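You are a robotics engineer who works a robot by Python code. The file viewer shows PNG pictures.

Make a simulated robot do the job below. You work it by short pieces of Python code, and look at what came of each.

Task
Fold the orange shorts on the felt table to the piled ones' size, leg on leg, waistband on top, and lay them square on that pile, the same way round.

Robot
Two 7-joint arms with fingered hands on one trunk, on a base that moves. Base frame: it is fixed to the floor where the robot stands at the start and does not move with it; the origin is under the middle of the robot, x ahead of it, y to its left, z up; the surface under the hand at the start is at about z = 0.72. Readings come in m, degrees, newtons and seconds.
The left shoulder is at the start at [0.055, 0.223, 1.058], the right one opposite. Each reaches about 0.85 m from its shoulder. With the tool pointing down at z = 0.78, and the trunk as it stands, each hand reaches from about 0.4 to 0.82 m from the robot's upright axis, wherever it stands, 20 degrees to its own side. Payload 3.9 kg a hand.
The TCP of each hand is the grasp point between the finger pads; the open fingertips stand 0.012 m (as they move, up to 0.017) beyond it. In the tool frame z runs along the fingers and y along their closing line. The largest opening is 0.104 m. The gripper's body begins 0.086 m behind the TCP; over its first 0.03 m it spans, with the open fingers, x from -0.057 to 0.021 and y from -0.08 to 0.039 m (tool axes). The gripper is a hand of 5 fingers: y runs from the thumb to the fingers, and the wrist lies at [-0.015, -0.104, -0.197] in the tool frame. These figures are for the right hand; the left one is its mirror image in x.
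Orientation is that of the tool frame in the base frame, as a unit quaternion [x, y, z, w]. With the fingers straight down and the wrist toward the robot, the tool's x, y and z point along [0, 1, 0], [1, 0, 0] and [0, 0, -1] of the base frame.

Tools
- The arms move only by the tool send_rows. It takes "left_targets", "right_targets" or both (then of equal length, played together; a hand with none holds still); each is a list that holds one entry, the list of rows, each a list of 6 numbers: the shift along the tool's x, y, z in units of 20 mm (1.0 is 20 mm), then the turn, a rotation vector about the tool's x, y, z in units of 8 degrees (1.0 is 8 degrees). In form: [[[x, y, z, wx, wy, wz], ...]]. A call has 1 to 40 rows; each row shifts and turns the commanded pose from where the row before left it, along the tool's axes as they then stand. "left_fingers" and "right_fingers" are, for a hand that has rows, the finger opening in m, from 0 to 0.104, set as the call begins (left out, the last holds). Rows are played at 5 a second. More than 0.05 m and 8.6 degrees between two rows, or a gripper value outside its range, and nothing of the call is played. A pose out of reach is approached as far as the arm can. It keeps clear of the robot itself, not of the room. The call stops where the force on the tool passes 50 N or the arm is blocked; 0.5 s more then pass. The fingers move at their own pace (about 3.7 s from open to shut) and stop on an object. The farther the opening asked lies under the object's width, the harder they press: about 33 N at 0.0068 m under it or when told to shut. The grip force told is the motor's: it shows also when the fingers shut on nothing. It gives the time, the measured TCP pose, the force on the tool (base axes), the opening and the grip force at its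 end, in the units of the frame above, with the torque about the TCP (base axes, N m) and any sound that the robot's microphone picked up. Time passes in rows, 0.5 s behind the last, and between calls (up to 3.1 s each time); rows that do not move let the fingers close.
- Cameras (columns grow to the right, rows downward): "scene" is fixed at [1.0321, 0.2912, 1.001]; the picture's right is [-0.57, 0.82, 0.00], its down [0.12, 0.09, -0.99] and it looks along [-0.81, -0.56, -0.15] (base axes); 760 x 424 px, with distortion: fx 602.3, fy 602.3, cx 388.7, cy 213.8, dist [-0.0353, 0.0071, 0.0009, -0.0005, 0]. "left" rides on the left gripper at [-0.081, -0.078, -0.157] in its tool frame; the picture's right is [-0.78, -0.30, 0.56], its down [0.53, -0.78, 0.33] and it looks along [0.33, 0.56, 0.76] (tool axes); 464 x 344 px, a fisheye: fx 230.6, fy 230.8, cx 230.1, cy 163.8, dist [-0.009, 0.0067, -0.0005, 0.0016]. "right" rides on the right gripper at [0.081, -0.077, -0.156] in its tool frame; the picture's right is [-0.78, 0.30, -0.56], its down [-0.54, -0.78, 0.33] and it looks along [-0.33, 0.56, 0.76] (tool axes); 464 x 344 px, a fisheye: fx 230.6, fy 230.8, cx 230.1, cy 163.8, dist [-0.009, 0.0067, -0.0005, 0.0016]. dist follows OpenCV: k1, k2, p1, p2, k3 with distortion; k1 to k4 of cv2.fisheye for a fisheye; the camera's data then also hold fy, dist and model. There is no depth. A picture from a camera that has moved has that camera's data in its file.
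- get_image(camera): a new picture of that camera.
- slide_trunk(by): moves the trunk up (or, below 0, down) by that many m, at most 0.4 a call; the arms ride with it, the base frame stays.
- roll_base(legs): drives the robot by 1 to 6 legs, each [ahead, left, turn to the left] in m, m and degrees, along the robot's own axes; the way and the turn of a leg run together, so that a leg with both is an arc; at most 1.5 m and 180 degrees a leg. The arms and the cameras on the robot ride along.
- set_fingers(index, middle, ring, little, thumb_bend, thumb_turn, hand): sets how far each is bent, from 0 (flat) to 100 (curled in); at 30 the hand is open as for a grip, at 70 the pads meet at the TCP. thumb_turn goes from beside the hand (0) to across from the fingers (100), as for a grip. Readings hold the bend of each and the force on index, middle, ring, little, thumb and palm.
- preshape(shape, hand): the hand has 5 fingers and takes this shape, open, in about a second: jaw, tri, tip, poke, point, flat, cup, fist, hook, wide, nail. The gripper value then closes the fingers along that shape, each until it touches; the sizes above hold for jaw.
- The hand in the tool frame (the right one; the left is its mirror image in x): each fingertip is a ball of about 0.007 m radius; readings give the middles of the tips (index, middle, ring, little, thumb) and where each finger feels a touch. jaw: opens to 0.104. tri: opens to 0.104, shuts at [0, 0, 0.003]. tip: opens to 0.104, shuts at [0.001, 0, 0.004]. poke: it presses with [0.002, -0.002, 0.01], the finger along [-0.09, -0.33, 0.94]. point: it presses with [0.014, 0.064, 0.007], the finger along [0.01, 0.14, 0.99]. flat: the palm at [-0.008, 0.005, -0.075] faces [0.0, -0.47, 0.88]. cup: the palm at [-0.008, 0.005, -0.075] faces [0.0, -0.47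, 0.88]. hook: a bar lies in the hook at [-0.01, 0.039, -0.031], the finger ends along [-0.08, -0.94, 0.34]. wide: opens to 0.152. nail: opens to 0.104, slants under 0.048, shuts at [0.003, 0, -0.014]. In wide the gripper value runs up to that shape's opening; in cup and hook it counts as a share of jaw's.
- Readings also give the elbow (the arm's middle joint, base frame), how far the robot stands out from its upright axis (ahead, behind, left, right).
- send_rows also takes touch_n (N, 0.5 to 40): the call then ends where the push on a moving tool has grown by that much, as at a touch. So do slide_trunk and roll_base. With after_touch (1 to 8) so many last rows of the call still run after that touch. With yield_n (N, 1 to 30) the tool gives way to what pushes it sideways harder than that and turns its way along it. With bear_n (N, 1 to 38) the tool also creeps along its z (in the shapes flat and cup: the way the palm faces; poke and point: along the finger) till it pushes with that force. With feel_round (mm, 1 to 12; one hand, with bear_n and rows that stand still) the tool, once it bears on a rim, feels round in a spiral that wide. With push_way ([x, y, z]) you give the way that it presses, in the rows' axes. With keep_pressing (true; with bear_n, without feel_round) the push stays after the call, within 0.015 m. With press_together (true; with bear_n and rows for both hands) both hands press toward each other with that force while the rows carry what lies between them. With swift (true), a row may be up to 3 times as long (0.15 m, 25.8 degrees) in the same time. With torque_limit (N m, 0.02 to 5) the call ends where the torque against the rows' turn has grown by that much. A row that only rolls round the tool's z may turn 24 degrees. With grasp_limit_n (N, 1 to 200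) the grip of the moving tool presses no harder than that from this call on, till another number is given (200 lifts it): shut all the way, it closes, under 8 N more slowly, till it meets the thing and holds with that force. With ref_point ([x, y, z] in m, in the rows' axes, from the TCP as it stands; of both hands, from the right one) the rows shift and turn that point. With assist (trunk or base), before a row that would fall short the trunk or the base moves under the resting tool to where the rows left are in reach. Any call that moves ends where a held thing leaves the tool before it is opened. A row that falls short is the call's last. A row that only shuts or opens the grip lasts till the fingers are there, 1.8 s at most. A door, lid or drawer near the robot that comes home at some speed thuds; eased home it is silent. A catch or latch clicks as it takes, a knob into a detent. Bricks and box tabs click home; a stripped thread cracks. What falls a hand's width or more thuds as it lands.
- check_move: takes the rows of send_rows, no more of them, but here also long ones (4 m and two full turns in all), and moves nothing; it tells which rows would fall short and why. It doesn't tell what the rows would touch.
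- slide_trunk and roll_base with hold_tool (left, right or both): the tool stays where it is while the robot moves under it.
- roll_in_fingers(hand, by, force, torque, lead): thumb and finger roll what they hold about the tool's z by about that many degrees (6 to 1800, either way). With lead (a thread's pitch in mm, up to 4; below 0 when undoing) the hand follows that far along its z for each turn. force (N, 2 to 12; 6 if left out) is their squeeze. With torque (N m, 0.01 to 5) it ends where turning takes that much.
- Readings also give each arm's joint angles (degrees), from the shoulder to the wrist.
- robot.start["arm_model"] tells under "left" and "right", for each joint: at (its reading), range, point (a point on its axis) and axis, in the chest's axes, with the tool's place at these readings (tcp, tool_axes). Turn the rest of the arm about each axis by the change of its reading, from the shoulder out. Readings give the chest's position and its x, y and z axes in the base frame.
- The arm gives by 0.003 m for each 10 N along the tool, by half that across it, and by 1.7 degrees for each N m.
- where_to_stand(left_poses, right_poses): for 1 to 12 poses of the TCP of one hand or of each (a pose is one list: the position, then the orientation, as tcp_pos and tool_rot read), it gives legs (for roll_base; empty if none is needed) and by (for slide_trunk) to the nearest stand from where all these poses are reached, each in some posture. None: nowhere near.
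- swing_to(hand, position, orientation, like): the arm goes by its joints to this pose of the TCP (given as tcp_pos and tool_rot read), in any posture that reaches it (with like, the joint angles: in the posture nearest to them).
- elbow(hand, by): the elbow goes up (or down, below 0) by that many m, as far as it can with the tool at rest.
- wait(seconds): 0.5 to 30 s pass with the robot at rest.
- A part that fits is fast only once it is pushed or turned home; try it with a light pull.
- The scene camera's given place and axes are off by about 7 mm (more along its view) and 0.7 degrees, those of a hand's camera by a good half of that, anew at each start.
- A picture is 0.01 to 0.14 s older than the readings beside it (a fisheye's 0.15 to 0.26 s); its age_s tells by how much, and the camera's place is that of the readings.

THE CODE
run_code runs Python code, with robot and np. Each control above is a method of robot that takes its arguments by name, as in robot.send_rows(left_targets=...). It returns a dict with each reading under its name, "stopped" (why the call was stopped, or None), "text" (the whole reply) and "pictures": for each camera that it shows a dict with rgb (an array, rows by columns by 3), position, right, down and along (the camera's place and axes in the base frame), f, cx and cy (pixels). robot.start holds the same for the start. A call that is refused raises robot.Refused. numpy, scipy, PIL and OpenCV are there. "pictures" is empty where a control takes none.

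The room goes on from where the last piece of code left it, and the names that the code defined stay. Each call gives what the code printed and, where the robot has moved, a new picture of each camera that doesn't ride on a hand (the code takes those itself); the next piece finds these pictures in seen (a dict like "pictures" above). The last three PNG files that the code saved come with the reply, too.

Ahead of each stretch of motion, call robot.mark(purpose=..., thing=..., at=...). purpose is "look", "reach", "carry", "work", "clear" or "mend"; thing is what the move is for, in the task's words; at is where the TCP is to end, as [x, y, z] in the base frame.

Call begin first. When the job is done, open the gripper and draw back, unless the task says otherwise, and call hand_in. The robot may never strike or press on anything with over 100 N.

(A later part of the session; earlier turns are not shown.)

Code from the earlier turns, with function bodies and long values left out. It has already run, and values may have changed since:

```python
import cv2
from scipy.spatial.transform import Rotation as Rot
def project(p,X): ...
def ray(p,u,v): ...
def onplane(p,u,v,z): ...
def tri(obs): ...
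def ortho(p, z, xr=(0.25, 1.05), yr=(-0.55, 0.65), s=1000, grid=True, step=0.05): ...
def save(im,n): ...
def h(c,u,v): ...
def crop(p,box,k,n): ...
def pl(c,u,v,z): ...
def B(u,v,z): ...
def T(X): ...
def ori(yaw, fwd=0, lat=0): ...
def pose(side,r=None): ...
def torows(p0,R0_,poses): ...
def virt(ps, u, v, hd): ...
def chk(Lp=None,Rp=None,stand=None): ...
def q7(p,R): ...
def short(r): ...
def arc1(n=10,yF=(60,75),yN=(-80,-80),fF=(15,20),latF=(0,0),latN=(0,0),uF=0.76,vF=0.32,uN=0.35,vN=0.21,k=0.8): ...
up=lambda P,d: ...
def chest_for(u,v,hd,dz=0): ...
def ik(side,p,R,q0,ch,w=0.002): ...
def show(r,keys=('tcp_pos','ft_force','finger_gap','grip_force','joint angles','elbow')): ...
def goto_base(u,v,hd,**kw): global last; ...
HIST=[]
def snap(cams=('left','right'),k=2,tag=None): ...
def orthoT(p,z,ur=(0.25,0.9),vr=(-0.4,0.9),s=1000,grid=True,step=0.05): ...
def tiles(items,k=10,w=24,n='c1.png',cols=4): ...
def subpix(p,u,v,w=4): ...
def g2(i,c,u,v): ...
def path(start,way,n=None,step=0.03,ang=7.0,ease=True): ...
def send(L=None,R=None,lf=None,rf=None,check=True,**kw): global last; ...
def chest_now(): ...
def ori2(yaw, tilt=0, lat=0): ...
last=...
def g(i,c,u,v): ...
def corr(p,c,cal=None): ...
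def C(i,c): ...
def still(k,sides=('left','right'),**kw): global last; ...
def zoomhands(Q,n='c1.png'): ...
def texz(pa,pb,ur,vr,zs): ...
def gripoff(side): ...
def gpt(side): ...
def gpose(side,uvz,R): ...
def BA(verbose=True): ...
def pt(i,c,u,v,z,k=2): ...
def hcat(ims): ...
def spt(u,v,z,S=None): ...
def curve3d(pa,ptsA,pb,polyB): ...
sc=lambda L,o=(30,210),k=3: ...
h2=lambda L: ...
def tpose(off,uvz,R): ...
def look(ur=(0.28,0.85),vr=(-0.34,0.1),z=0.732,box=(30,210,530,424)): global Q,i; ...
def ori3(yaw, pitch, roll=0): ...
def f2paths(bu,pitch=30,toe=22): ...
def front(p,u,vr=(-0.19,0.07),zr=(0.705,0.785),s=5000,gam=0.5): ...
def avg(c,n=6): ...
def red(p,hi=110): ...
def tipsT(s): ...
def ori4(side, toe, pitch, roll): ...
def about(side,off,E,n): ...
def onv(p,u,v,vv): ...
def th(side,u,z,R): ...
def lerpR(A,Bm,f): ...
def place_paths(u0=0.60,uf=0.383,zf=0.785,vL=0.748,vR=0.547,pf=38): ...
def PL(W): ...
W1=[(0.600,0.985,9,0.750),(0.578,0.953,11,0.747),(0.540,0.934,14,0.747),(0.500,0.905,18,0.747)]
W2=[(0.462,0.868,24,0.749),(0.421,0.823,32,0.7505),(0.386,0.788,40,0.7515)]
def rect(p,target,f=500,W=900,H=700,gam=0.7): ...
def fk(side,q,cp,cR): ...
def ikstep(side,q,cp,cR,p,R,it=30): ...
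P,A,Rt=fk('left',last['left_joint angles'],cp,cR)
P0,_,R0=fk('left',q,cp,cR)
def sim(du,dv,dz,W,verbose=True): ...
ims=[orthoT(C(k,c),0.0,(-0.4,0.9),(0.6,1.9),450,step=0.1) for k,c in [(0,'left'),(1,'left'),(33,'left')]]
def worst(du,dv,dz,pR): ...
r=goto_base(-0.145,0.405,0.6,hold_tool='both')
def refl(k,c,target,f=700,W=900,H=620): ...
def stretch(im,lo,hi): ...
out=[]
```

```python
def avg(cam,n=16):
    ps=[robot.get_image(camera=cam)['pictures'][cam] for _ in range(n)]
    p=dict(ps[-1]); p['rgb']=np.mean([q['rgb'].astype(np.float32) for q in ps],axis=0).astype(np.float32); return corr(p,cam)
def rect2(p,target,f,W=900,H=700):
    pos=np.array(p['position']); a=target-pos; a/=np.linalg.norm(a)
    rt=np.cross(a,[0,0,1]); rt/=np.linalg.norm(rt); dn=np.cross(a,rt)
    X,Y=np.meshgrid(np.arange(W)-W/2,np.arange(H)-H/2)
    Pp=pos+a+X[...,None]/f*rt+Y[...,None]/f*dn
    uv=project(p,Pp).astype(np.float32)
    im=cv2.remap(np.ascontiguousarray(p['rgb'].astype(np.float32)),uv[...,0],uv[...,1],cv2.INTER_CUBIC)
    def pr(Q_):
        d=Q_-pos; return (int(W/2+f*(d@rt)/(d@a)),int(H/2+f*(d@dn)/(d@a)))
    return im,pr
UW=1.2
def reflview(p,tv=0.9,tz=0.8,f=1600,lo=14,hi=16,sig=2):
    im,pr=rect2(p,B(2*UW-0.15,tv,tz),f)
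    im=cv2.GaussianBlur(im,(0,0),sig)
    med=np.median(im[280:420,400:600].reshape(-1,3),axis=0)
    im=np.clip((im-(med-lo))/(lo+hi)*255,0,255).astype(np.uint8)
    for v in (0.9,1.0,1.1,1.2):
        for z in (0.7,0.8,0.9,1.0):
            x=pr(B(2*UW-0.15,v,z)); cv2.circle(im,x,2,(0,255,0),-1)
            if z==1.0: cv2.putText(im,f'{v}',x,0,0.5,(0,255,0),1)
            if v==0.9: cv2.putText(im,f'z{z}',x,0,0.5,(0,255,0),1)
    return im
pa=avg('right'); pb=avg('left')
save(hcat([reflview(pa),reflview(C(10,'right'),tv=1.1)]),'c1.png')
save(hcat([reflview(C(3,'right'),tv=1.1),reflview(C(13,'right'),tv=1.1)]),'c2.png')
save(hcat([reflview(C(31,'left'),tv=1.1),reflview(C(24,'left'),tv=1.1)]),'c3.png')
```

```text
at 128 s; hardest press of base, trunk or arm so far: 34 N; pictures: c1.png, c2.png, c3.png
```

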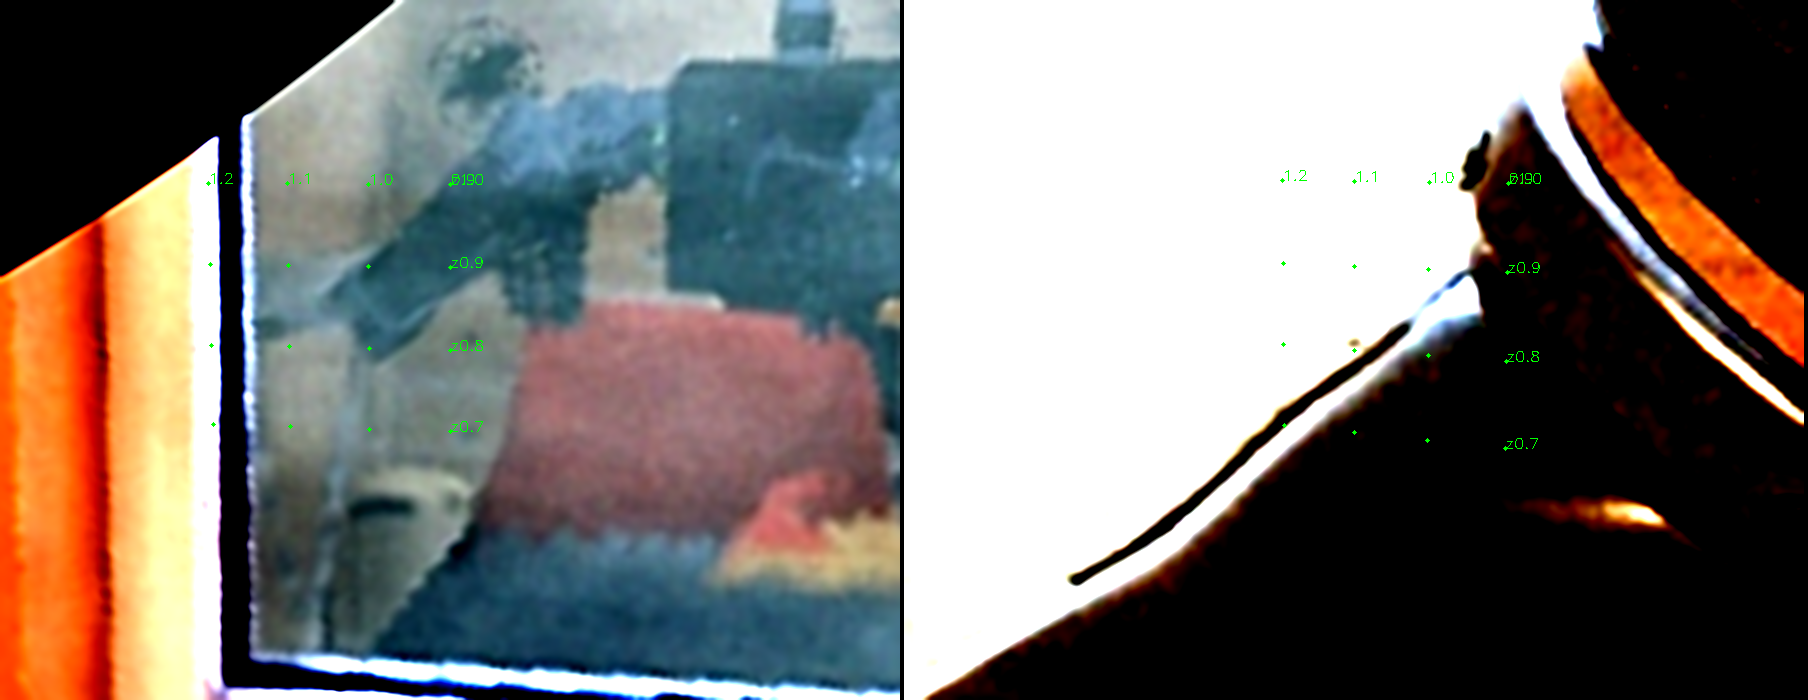

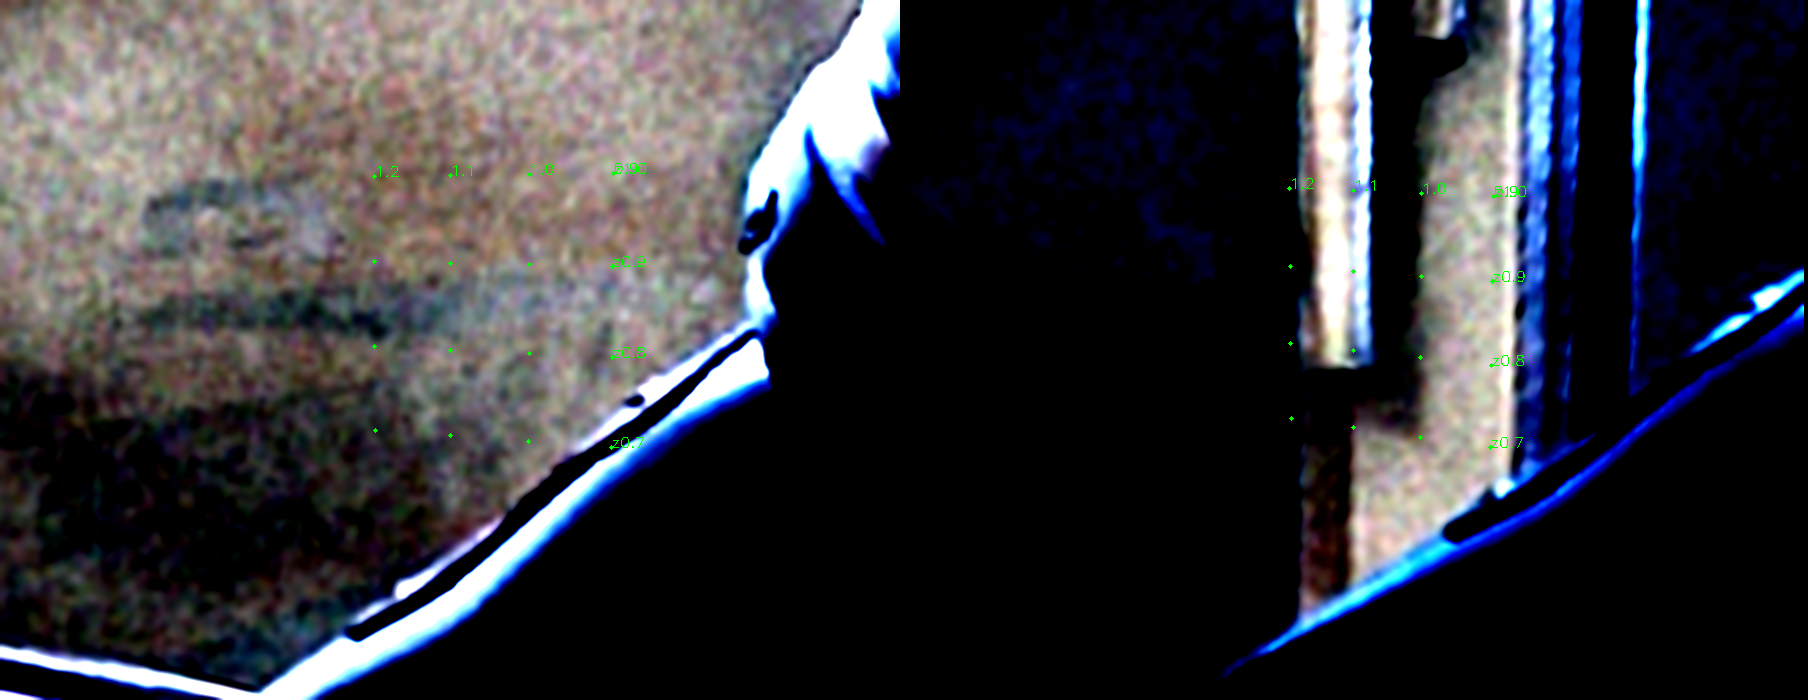

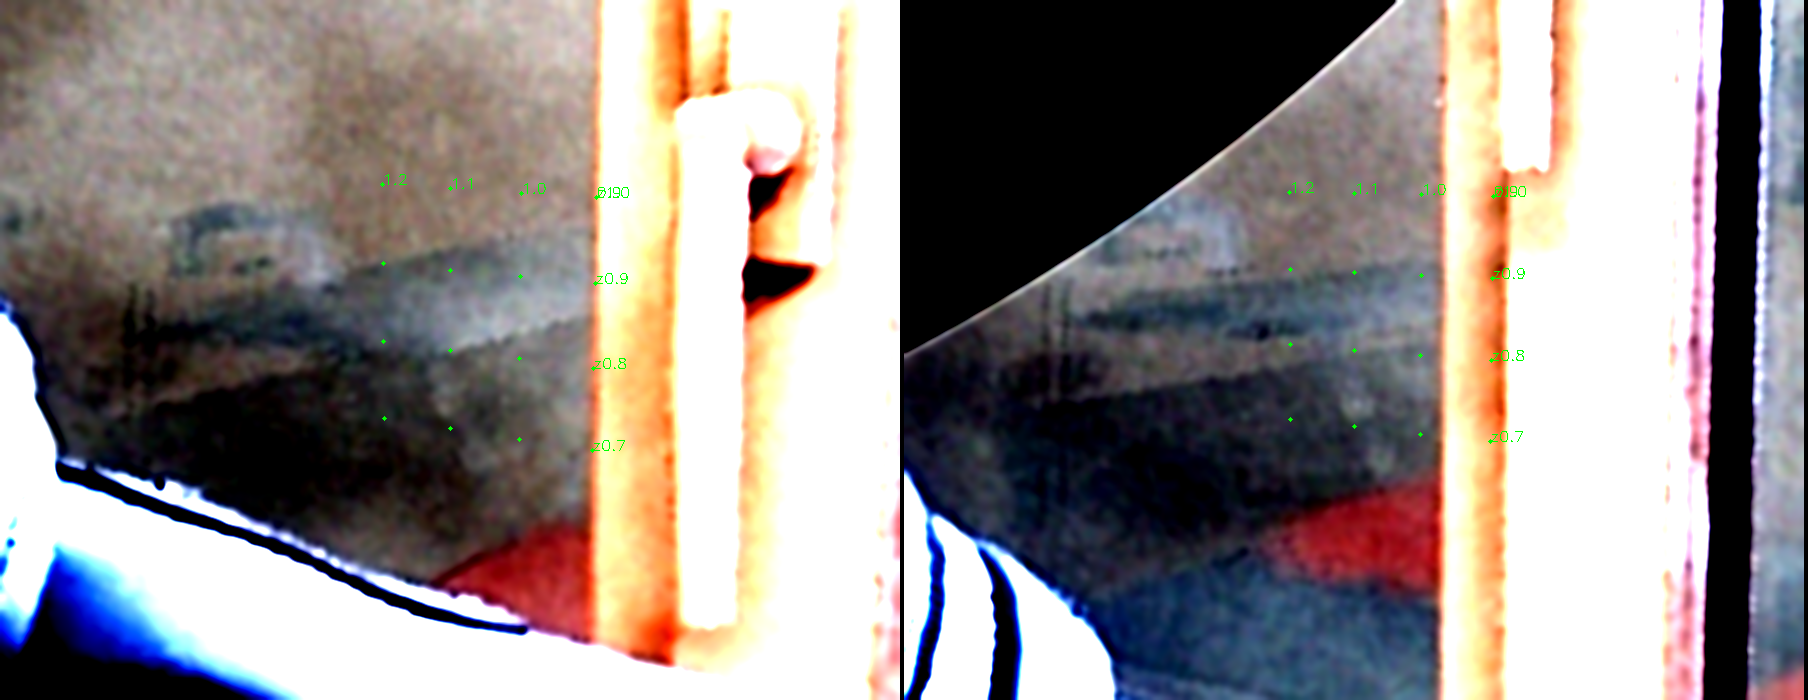

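```python
robot.mark(purpose='mend',thing='left elbow, clear of the ironing board',at=[float(x) for x in pose('left')[0]])
last=robot.elbow(hand='left',by=-0.06)
print(short(last))
print(gpt('left'),gpt('right'),T(np.array(last['left_elbow'])),T(np.array(last['right_elbow'])))
pa=avg('right'); save(reflview(pa),'c1.png')
```

```text
t: 128.8 | left_tcp_pos: [0.6836, 0.5765, 0.9041] | left_tool_rot: [0.839, 0.515, 0.051, 0.166] | left_ft_force: [0.0, 0.5, -1.0] | left_wrist_torque: [-0.09, -0.04, -0.07] | left_finger_gap: 0.0002 | left_grip_force: 15.7 | left_shape: jaw | left_bend: [67.0, 71.0, 72.0, 72.0, 65.0, 100.0] | left_finger forces: [0.0, 0.0, 0.0, 0.0, 0.1, 0.1] | left_joint angles: [52.0, 39.6, -30.0, 120.0, 35.2, -78.3, 36.8] | left_elbow: [0.445, 0.904, 0.882] | left hand out of reach, approached as far as the arm can: row 1 | right_tcp_pos: [0.6242, 0.388, 0.9023] | right_tool_rot: [0.715, 0.677, 0.147, 0.094] | right_ft_force: [0.8, 0.5, -0.5] | right_wrist_torque: [0.0, 0.1, 0.04] | right_finger_gap: 0.0 | right_grip_force: 16.0 | right_shape: jaw | right_bend: [69.0, 71.0, 72.0, 72.0, 66.0, 100.0] | right_finger forces: [0.1, 0.1, 0.0, 0.0, 0.0, 0.0] | right_joint angles: [74.8, 28.6, -63.3, 115.7, 27.1, -81.4, 62.7] | right_elbow: [0.314, 0.122, 0.946] | the left forearm leant on something, up to 20 N | trunk travel left (down, up): [-0.183, 0.209] | robot x, y, heading: [0.0928, 0.5646, -15.6] | stands out: [0.6, 0.42, 0.5, 0.44] | chest position: [0.1128, 0.5568, 1.0648] | chest axes: [[0.9511, -0.2655, -0.1577], [0.2688, 0.9632, -0.0001], [0.1519, -0.0423, 0.9875]] | hardest press of base, trunk or arm so far: 34 N | stops so far: 3 | stopped (left hand): the arm was blocked; the commanded pose is now the measured one
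[0.49457017 0.74443702 0.89923464] [0.48599787 0.54671272 0.89590375] [0.17858529 0.9916392  0.882     ] [0.26820842 0.20382406 0.946     ]
at 129 s; hardest press of base, trunk or arm so far: 34 N; pictures: scene, c1.png
```

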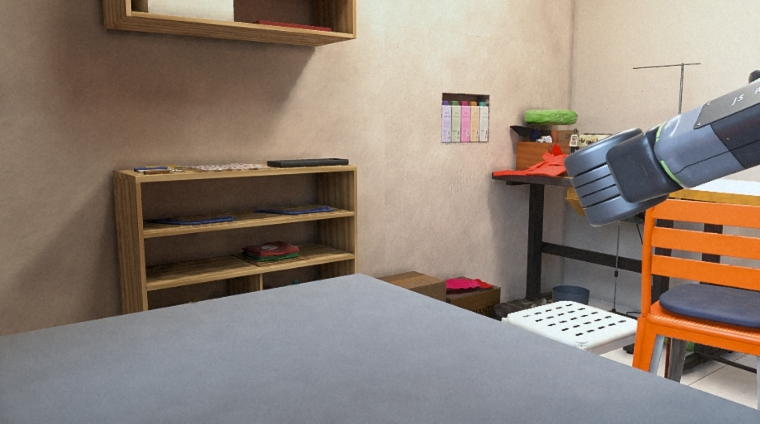

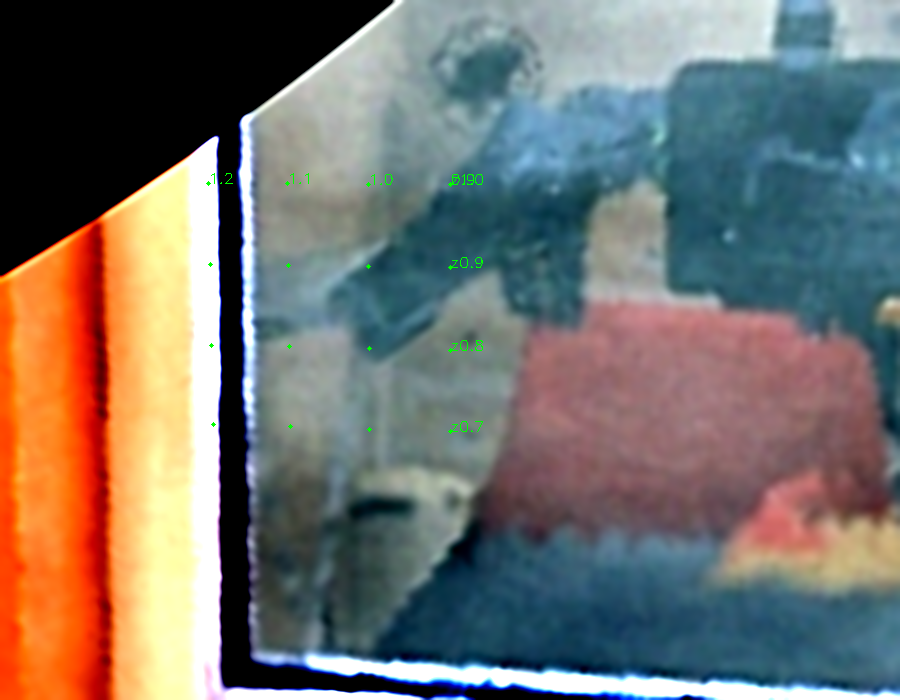

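```python
Wb=[(0.510,0.915,17,0.746),(0.532,0.934,14,0.746)]
Lw,Rw=PL(Wb)
robot.mark(purpose='mend',thing='left elbow, off the ironing board',at=[float(x) for x in Lw[-1][0]])
r=send(path(pose('left'),Lw,n=6),path(pose('right'),Rw,n=6))
print(short(last))
print(gpt('left'),gpt('right'),T(np.array(last['left_elbow'])),T(np.array(last['right_elbow'])))
pa=avg('right'); save(reflview(pa),'c1.png')
```

```text
t 130.4 stopped None base [0.0927, 0.5647, -15.6] chest [0.1133, 0.5578, 1.065]
left uvz [0.5381 0.7439 0.9388] {'tcp_pos': [0.7223, 0.5668, 0.9388], 'ft_force': [-0.7, -2.9, -1.2], 'finger_gap': 0.0, 'grip_force': 15.6, 'joint angles': [60.7, 40.9, -27.9, 98.4, 72.1, -65.8, 0.8], 'elbow': [0.467, 0.905, 0.916]}
right uvz [0.5322 0.5448 0.9411] {'tcp_pos': [0.6618, 0.377, 0.9411], 'ft_force': [1.6, 3.6, -0.3], 'finger_gap': 0.0, 'grip_force': 16.0, 'joint angles': [82.6, 13.3, -65.9, 101.7, 15.1, -105.5, 72.6], 'elbow': [0.374, 0.193, 0.976]}
t: 130.4 | left_tcp_pos: [0.7223, 0.5668, 0.9388] | left_tool_rot: [0.925, 0.318, -0.015, 0.206] | left_ft_force: [-0.7, -2.9, -1.2] | left_wrist_torque: [0.0, -0.03, 0.04] | left_finger_gap: 0.0 | left_grip_force: 15.6 | left_shape: jaw | left_bend: [65.0, 71.0, 72.0, 72.0, 66.0, 100.0] | left_finger forces: [0.1, 0.0, 0.0, 0.1, 0.1, 0.1] | left_joint angles: [60.7, 40.9, -27.9, 98.4, 72.1, -65.8, 0.8] | left_elbow: [0.467, 0.905, 0.916] | right_tcp_pos: [0.6618, 0.377, 0.9411] | right_tool_rot: [0.842, 0.506, 0.095, 0.163] | right_ft_force: [1.6, 3.6, -0.3] | right_wrist_torque: [0.07, 0.14, 0.06] | right_finger_gap: 0.0 | right_grip_force: 16.0 | right_shape: jaw | right_bend: [69.0, 71.0, 71.0, 72.0, 66.0, 100.0] | right_finger forces: [0.0, 0.1, 0.1, 0.1, 0.0, 0.0] | right_joint angles: [82.6, 13.3, -65.9, 101.7, 15.1, -105.5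, 72.6] | right_elbow: [0.374, 0.193, 0.976] | left joints allow a turn about the tool's z of: [150.0, -180.0] | right joints allow a turn about the tool's z of: [100.0, -230.0] | the left forearm leant on something, up to 30 N | trunk travel left (down, up): [-0.183, 0.209] | robot x, y, heading: [0.0927, 0.5647, -15.6] | stands out: [0.65, 0.42, 0.51, 0.34] | chest position: [0.1133, 0.5578, 1.065] | chest axes: [[0.9511, -0.2654, -0.1578], [0.2686, 0.9633, -0.0012], [0.1523, -0.0413, 0.9875]] | hardest press of base, trunk or arm so far: 34 N | stops so far: 3
[0.53556732 0.7467455  0.93369131] [0.5267425  0.54878978 0.93419422] [0.1994574  0.99866448 0.916     ] [0.30631386 0.28861188 0.976     ]
at 131 s; hardest press of base, trunk or arm so far: 34 N; pictures: scene, c1.png
```

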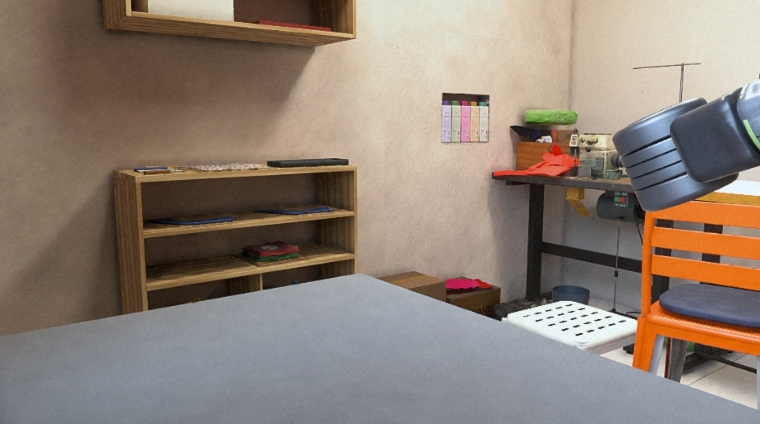

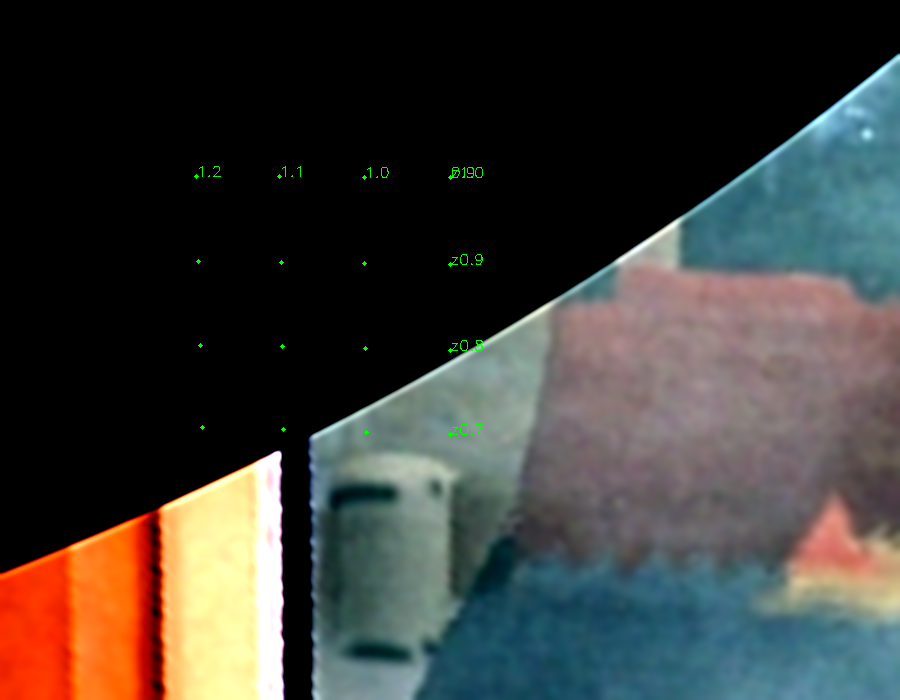

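```python
print(R0)
import dis, types
# which globals do the helpers use?
used={}
for n,f in list(globals().items()):
    if isinstance(f,types.FunctionType):
        for ins in dis.get_instructions(f):
            if ins.opname=='LOAD_GLOBAL' and ins.argval in globals() and not isinstance(globals()[ins.argval],(types.FunctionType,types.ModuleType,type)):
                used.setdefault(ins.argval,set()).add(n)
print(used)
look(ur=(0.28,0.70),vr=(0.42,0.86),z=0.757)
```

```text
[[ 0.43758489  0.89506657  0.0847353 ]
 [ 0.89531528 -0.4250279  -0.1330412 ]
 [-0.083059    0.13406971 -0.987402  ]]
{'P': {'worst', 'h'}, 'AM': {'ik', 'ikstep', 'fk'}, 't6L': {'th'}, 't6R': {'th'}, 'RT': {'ori3', 'ori2', 'tipsT', 'ori', 'orthoT', 'front', 'T', 'B'}, 'R0': {'ori'}, 'last': {'sim', 'gripoff', 'still', 'pose', 'chest_now', 'tipsT', 'goto_base', 'send', 'virt'}, 'TH': {'chest_for', 'virt', 'goto_base'}, 'robot': {'still', 'chk', 'goto_base', 'send', 'snap', 'avg'}, 'VC': {'arc1'}, 'Cp': {'chest_for'}, 'CR': {'chest_for'}, 'HIST': {'f', 'look', 'BA', 'g2', 'C', 'snap'}, 'CAL': {'corr', 'BA'}, 'FE': {'BA'}, 'Z': {'still'}, 'GO': {'gpt', 'gpose'}, 'seen': {'spt'}, 'Q': {'look'}, 'i': {'look'}, 'oT': {'f2paths'}, 'cp': {'sim'}, 'cR': {'sim'}, 'UW': {'reflview'}}
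snap 37
at 131 s; hardest press of base, trunk or arm so far: 34 N; pictures: c2.png, c3.png, c1.png
```

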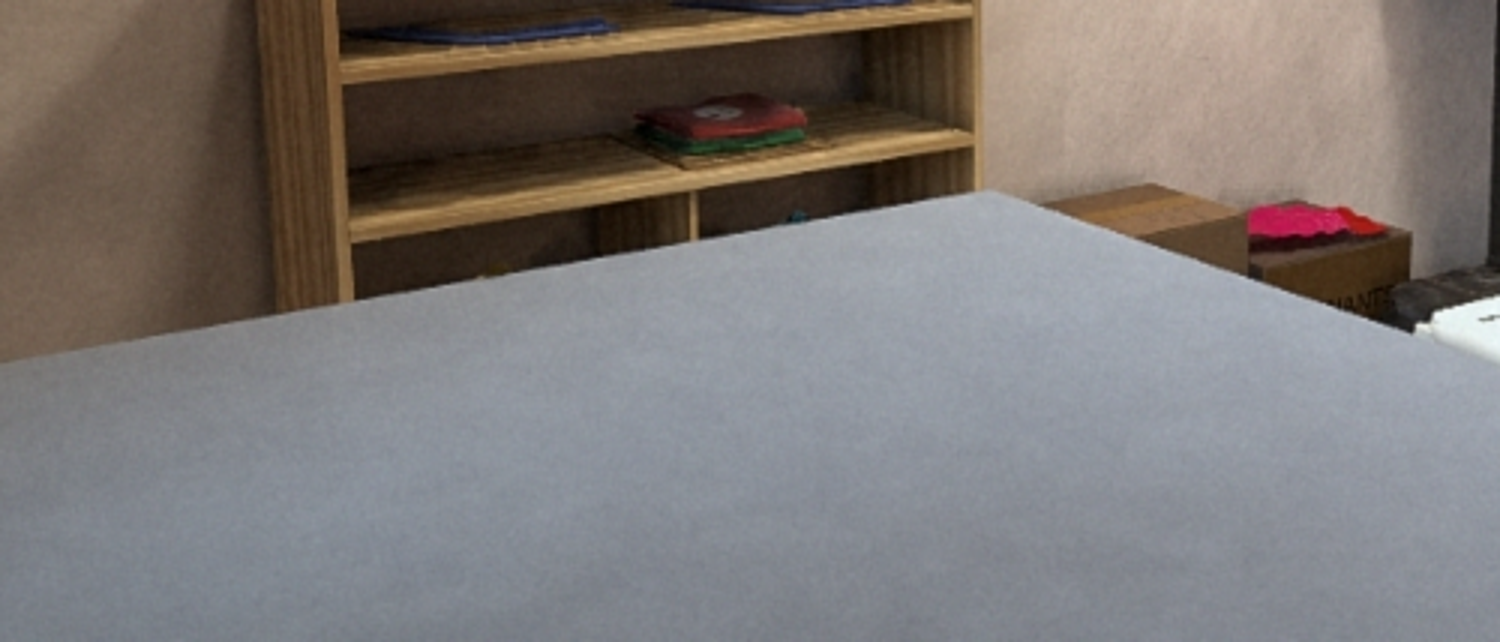

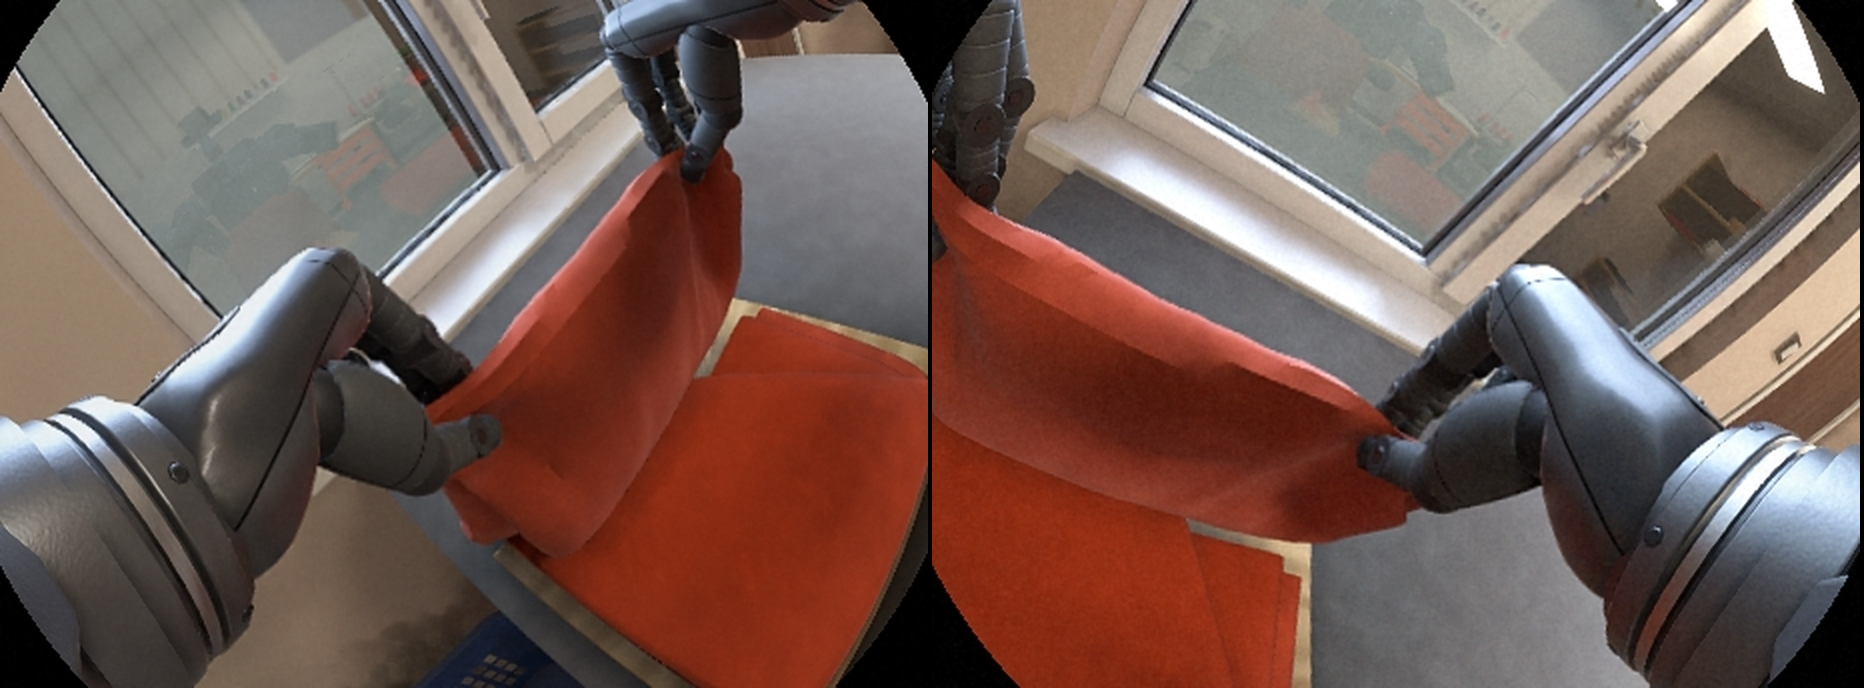

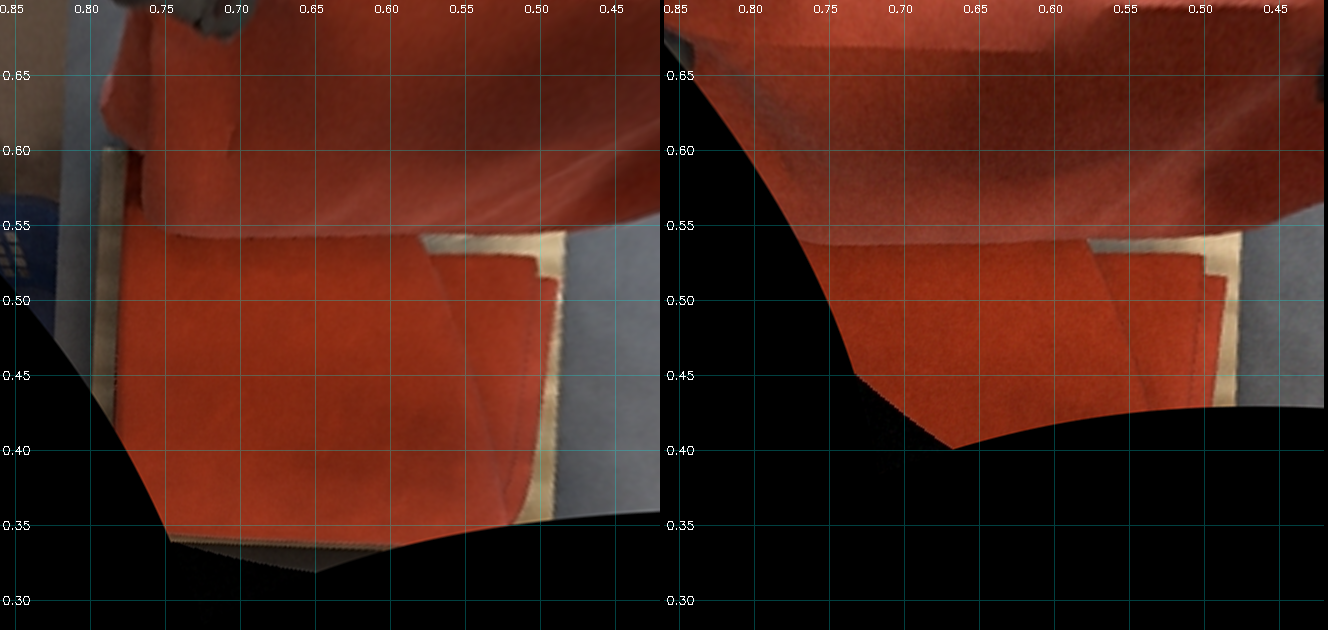

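```python
R0=np.array([[0.,1,0],[1,0,0],[0,0,-1]])
print(Rot.from_matrix(ori4('left',10,8,5)).as_quat(),Rot.from_matrix(ori4('right',12,8,5)).as_quat())
def chest():
    return np.array(last['chest position']),np.array(last['chest axes']).T
def validate():
    c_,cR_=np.array([0.1303,0.5745,1.0648]),chest()[1]
    q_=[87.4, 22.7, -35.5, 78.5, 45.9, -91.9, 23.3]
    Pq,_,Rq=fk('left',q_,c_,cR_)
    for p_,R_ in path((Pq[7],Rq),PL(W1)[0],n=14): q_,e_=ikstep('left',q_,c_,cR_,p_,R_)
    print(np.round(q_,1),np.round(fk('left',q_,c_,cR_)[0][3],3), 'real [55.4, 36.6, -32.8, 119.7, 34.3, -82.6, 38.8] [0.475, 0.905, 0.886]')
validate()
def sim(du,dv,dz,Wpre,W):
    c0,cR_=chest()
    for s,k_ in (('left',0),('right',1)):
        q_=last[s+'_joint angles']; st=pose(s); tr=[]
        if Wpre:
            for p_,R_ in path(st,PL(Wpre)[k_],n=6): q_,e_=ikstep(s,q_,c0,cR_,p_,R_)
            st=PL(Wpre)[k_][-1]
        e0=T(fk(s,q_,c0,cR_)[0][3])
        for a_ in np.linspace(0.1,1,10):
            c2=c0+a_*B(du,dv,dz); q_,e_=ikstep(s,q_,c2,cR_,*st)
        e1=T(fk(s,q_,c2,cR_)[0][3])
        for p_,R_ in path(st,PL(W)[k_],n=14):
            q_,e_=ikstep(s,q_,c2,cR_,p_,R_); tr.append((T(fk(s,q_,c2,cR_)[0][3]),q_,e_))
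        print(' ',s,'start',np.round(e0,3),'after roll',np.round(e1,3),'end',np.round(tr[-1][0],3),'maxv',round(max(t[0][1] for t in tr),3),'q',np.round(tr[-1][1]),'err',round(max(t[2] for t in tr),4))
Wpre=[(0.534,0.936,14,0.747)]
W3=[(0.500,0.905,18,0.748)]+W2
bx,by_,bh=last['robot x, y, heading']; bT=T(np.array([bx,by_,0])); print(bT)
for d in [(-0.08,-0.12,0),(-0.08,-0.16,0),(-0.08,-0.2,0),(-0.04,-0.18,0),(-0.08,-0.16,0.06)]:
    print(d); sim(*d,Wpre,W3)
    if d[2]==0:
        Lw,Rw=PL(Wpre+W3)
        print('   ',chk(path(pose('left'),Lw,n=24),path(pose('right'),Rw,n=24),stand=(bT[0]+d[0],bT[1]+d[1],0.4))['text'].split('\nleft fingertips')[0])
```

```text
[8.46789510e-01 5.25544885e-01 2.88870985e-05 8.21589878e-02] [0.72680263 0.68191483 0.07935201 0.02129221]
[ 55.9  37.2 -33.5 119.5  34.6 -82.   39.1] [0.477 0.906 0.887] real [55.4, 36.6, -32.8, 119.7, 34.3, -82.6, 38.8] [0.475, 0.905, 0.886]
[-0.06654346  0.56837606  0.        ]
(-0.08, -0.12, 0)
  left start [0.228 0.98  0.931] after roll [0.148 0.875 0.956] end [-0.087  0.926  0.851] maxv 0.941 q [  4.  51.  -7. 116.  24. -22.  30.] err 0.0001
  right start [0.29  0.235 0.97 ] after roll [0.238 0.246 1.006] end [0.162 0.174 0.85 ] maxv 0.242 q [ 58.  13. -82. 105. -23. -74.  82.] err 0.0001
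    every row is in reach
(-0.08, -0.16, 0)
  left start [0.228 0.98  0.931] after roll [0.139 0.847 0.96 ] end [-0.096  0.9    0.871] maxv 0.913 q [  1.  55.  -2. 112.  37. -17.  21.] err 0.0001
  right start [0.29  0.235 0.97 ] after roll [0.235 0.245 1.016] end [0.175 0.173 0.861] maxv 0.24 q [ 61.   6. -85.  99. -22. -76.  84.] err 0.0001
    every row is in reach
(-0.08, -0.2, 0)
  left start [0.228 0.98  0.931] after roll [0.132 0.816 0.966] end [-0.101  0.878  0.899] maxv 0.883 q [ -2.  61.  -0. 107.  55. -11.   8.] err 0.0001
  right start [0.29  0.235 0.97 ] after roll [0.226 0.246 1.029] end [0.183 0.172 0.872] maxv 0.241 q [ 64.  -1. -88.  92. -21. -76.  87.] err 0.0001
    right hand would fall short: row 1, 2 (row 1: joint 2 at its end (1 is at the shoulder); short by 0.007 m and 0.0 degrees; another posture of the arm reaches the last pose; with assist the robot looks for a place from which the rows are in reach)
(-0.04, -0.18, 0)
  left start [0.228 0.98  0.931] after roll [0.144 0.856 0.954] end [-0.099  0.891  0.893] maxv 0.913 q [-14.  58.   9. 116.  42. -12.  19.] err 0.0001
  right start [0.29  0.235 0.97 ] after roll [0.273 0.225 1.007] end [0.22  0.173 0.866] maxv 0.222 q [ 63.   2. -91. 102. -22. -83.  88.] err 0.0001
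    every row is in reach
(-0.08, -0.16, 0.06)
  left start [0.228 0.98  0.931] after roll [0.123 0.85  0.994] end [-0.098  0.886  0.912] maxv 0.902 q [  1.  52.  -8. 105.  36.  -9.  17.] err 0.0001
  right start [0.29  0.235 0.97 ] after roll [0.229 0.24  1.042] end [0.149 0.175 0.89 ] maxv 0.236 q [ 54.   6. -85.  92. -30. -69.  88.] err 0.0001
at 131 s; hardest press of base, trunk or arm so far: 34 N; pictures: scene
```

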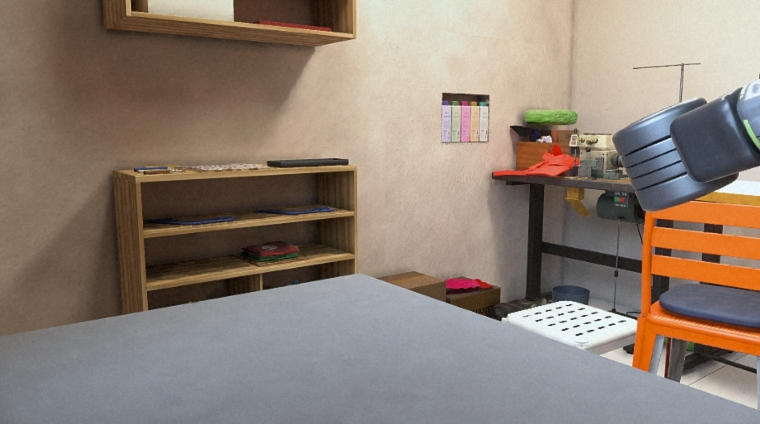

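```python
Lw,Rw=PL(Wpre)
robot.mark(purpose='mend',thing='hands square to the shorts again, elbow clear of the ironing board',at=[float(x) for x in Lw[-1][0]])
r=send(path(pose('left'),Lw,n=6),path(pose('right'),Rw,n=6))
print([k_ for k_ in last if 'leant' in k_ or 'blocked' in k_], T(np.array(last['left_elbow'])))
eT=T(np.array(last['left_elbow']))
if r is not None and r['stopped'] is None and not any('leant' in k_ for k_ in last) and eT[1]<0.99 and eT[2]>0.915:
    r=goto_base(-0.155,0.405,0.4,hold_tool='both')
    print(short(r))
print(gpt('left'),gpt('right'),T(np.array(last['left_elbow'])),T(np.array(last['right_elbow'])))
look(ur=(0.28,0.70),vr=(0.42,0.86),z=0.757)
pa=avg('right'); save(reflview(pa),'c2.png')
```

```text
t 132.6 stopped None base [0.0928, 0.5647, -15.6] chest [0.1133, 0.557, 1.065]
left uvz [0.5429 0.7449 0.9416] {'tcp_pos': [0.7272, 0.5664, 0.9416], 'ft_force': [-1.0, -2.6, -1.3], 'finger_gap': 0.0, 'grip_force': 16.3, 'joint angles': [67.3, 36.9, -36.1, 105.9, 43.8, -82.0, 33.9], 'elbow': [0.488, 0.878, 0.932]}
right uvz [0.5392 0.5437 0.9415] {'tcp_pos': [0.6682, 0.374, 0.9415], 'ft_force': [1.5, 3.0, -0.5], 'finger_gap': 0.0, 'grip_force': 16.1, 'joint angles': [79.7, 22.4, -56.1, 101.7, 36.1, -84.2, 52.0], 'elbow': [0.344, 0.147, 0.968]}
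[] [0.22708611 0.9784988  0.932     ]
leg [-0.09  -0.163  0.   ]
t: 137.1 | left_tcp_pos: [0.7278, 0.5648, 0.9405] | left_tool_rot: [0.844, 0.521, 0.026, 0.125] | left_ft_force: [-1.1, -2.5, -0.9] | left_wrist_torque: [-0.07, -0.02, -0.04] | left_finger_gap: 0.0 | left_grip_force: 15.8 | left_shape: jaw | left_bend: [67.0, 71.0, 72.0, 72.0, 66.0, 100.0] | left_finger forces: [0.0, 0.1, 0.0, 0.0, 0.0, 0.0] | left_joint angles: [73.0, 41.2, -30.0, 73.3, 57.8, -69.7, 2.5] | left_elbow: [0.361, 0.764, 0.963] | right_tcp_pos: [0.6671, 0.3729, 0.9414] | right_tool_rot: [0.724, 0.678, 0.112, 0.062] | right_ft_force: [1.4, 3.0, -0.8] | right_wrist_torque: [0.0, 0.05, 0.02] | right_finger_gap: 0.0 | right_grip_force: 15.5 | right_shape: jaw | right_bend: [69.0, 71.0, 72.0, 72.0, 66.0, 100.0] | right_finger forces: [0.0, 0.0, 0.0, 0.1, 0.0, 0.0] | right_joint angles: [90.5, -8.3, -61.6, 54.9, 31.7, -68.7, 47.7] | right_elbow: [0.283, 0.174, 1.021] | trunk travel left (down, up): [-0.182, 0.209] | robot x, y, heading: [-0.0333, 0.427, -15.6] | stands out: [0.74, 0.42, 0.51, 0.28] | chest position: [-0.0156, 0.4242, 1.0643] | chest axes: [[0.9506, -0.2662, -0.1595], [0.2694, 0.963, -0.002], [0.1541, -0.041, 0.9872]] | hardest press of base, trunk or arm so far: 34 N | stops so far: 3
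[0.5398355  0.7454567  0.93603934] [0.53084878 0.54391812 0.93563981] [0.13642853 0.83390902 0.963     ] [0.22407616 0.24526491 1.021     ]
snap 38
at 138 s; hardest press of base, trunk or arm so far: 34 N; pictures: scene, c3.png, c1.png, c2.png
```

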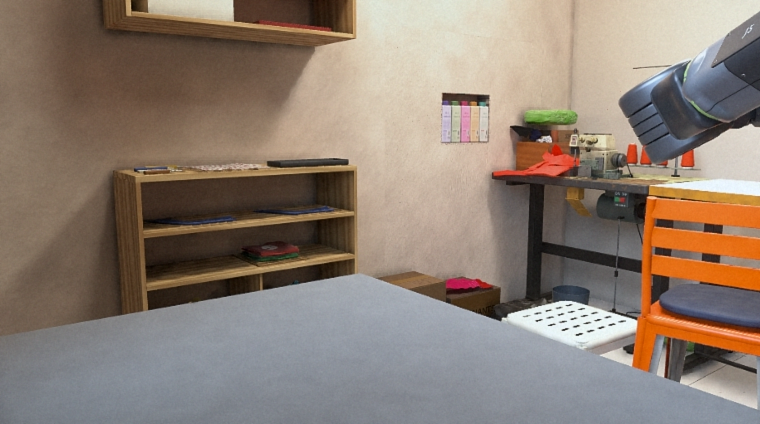

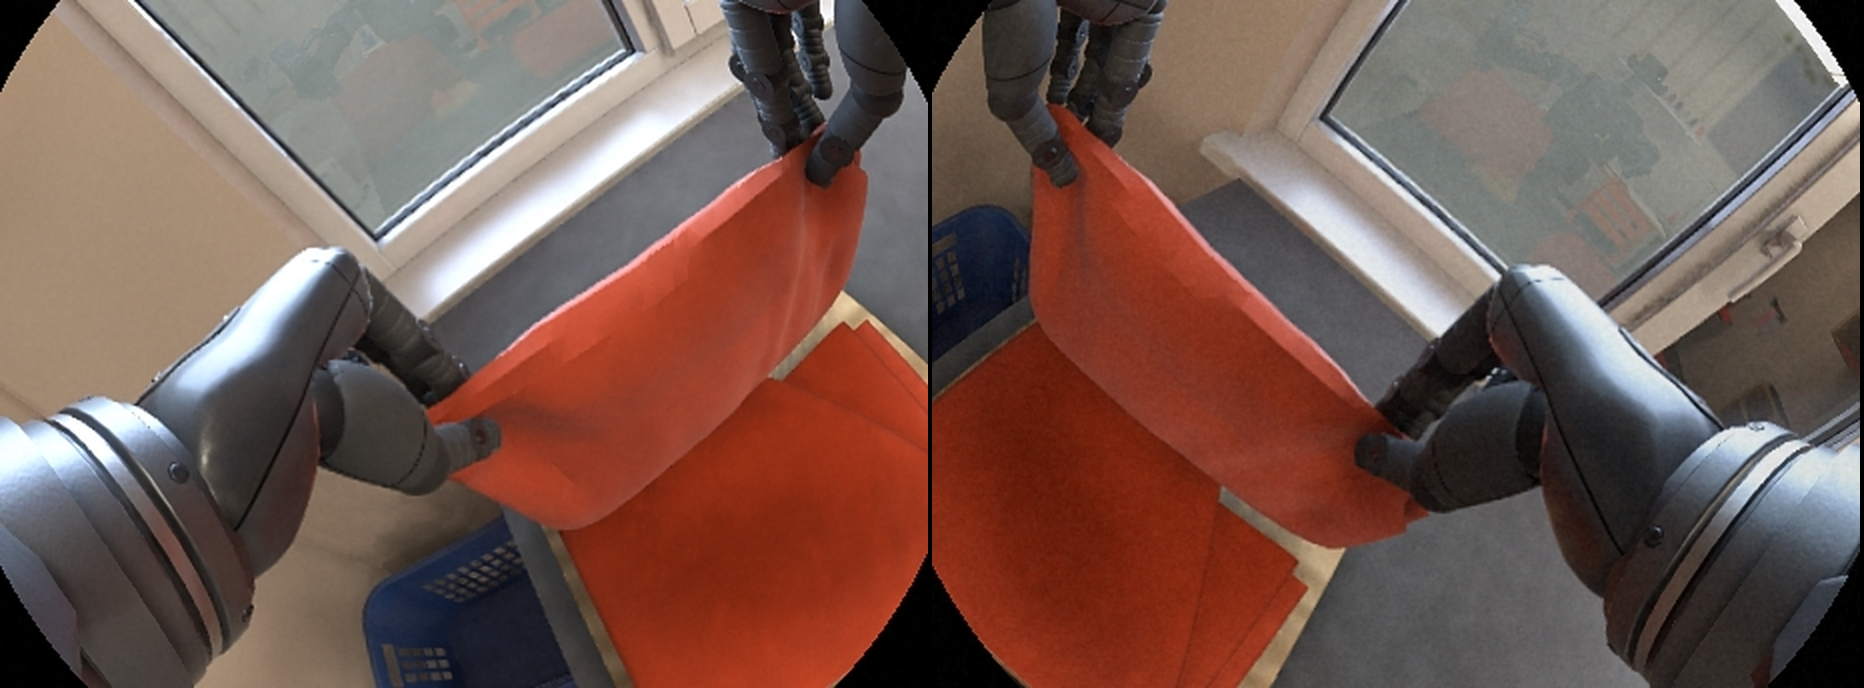

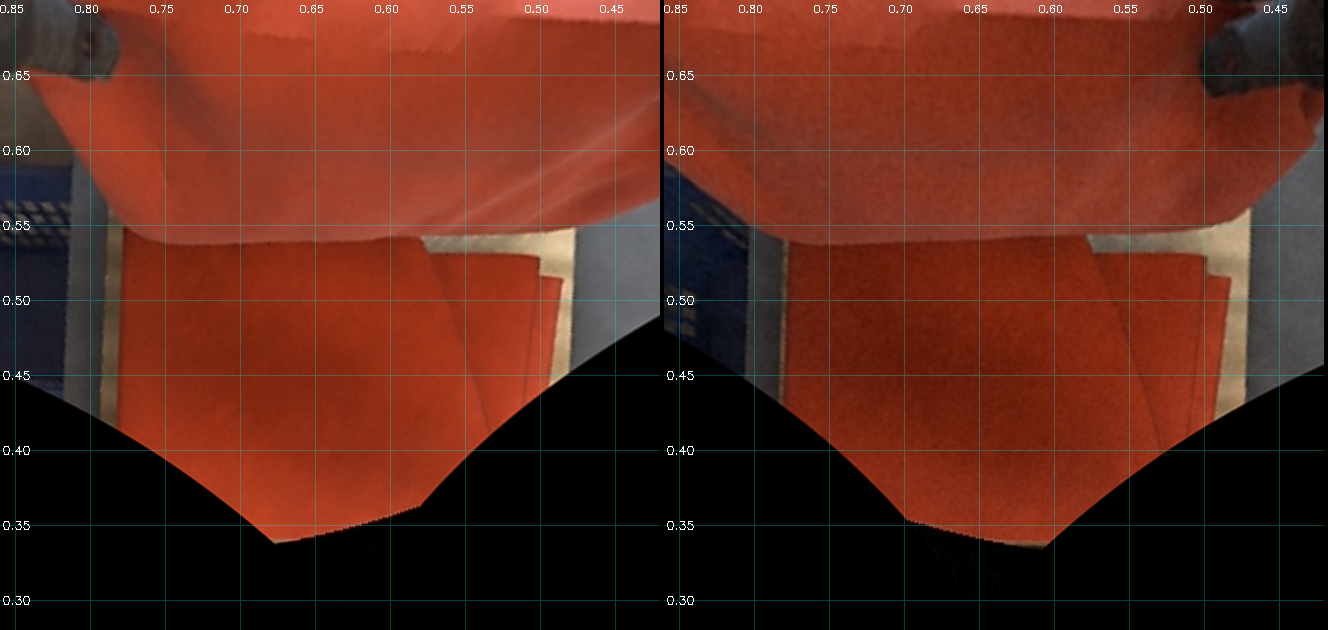

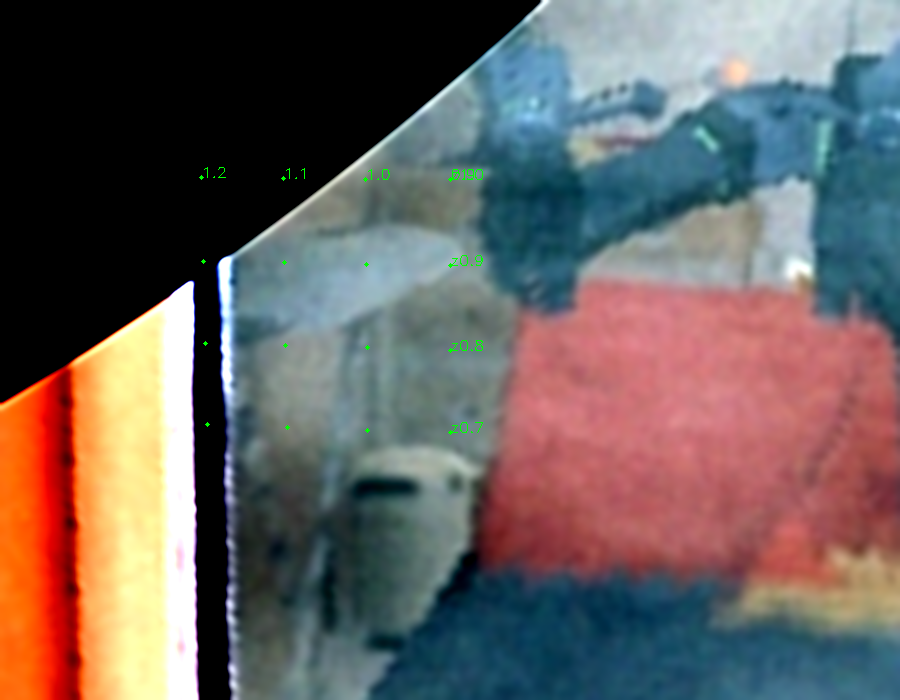

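```python
def elbows(side,ps,q_=None):
    c0,cR_=chest(); q_=last[side+'_joint angles'] if q_ is None else q_; out_=[]
    for p_,R_ in ps:
        q_,e_=ikstep(side,q_,c0,cR_,p_,R_); Pq,Aq,_=fk(side,q_,c0,cR_); out_.append(np.r_[T(Pq[3]),e_])
    return np.round(np.array(out_),3),q_
def PL(W,sp=0.1995):
    return ([gpose('left',(u+0.004,v,z),ori4('left',10,p,5)) for u,z,p,v in W],
            [gpose('right',(u-0.004,v-sp,z),ori4('right',12,p,5)) for u,z,p,v in W])
for pf in (40,34):
    W3=[(0.500,0.905,18,0.749),(0.462,0.868,18+(pf-18)*0.27,0.751),(0.421,0.823,18+(pf-18)*0.63,0.752),(0.386,0.788,pf,0.752)]
    Lw,Rw=PL(W3)
    e_,q_=elbows('left',path(pose('left'),Lw,n=16)); print(e_[::3],np.round(q_))
    print(short(chk(path(pose('left'),Lw,n=16),path(pose('right'),Rw,n=16))))
```

```text
[[ 0.134  0.84   0.957  0.   ]
 [ 0.091  0.865  0.93   0.   ]
 [ 0.04   0.887  0.91   0.   ]
 [-0.011  0.901  0.897  0.   ]
 [-0.062  0.903  0.883  0.   ]
 [-0.098  0.894  0.867  0.   ]] [  3.  55.  -2. 111.  42. -17.  16.]
every row is in reach
[[ 0.134  0.84   0.957  0.   ]
 [ 0.091  0.865  0.93   0.   ]
 [ 0.044  0.886  0.912  0.   ]
 [-0.003  0.901  0.901  0.   ]
 [-0.05   0.908  0.893  0.   ]
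 [-0.084  0.904  0.881  0.   ]] [  7.  58.  -5. 111.  44. -25.  19.]
every row is in reach
at 138 s; hardest press of base, trunk or arm so far: 34 N; pictures: scene
```

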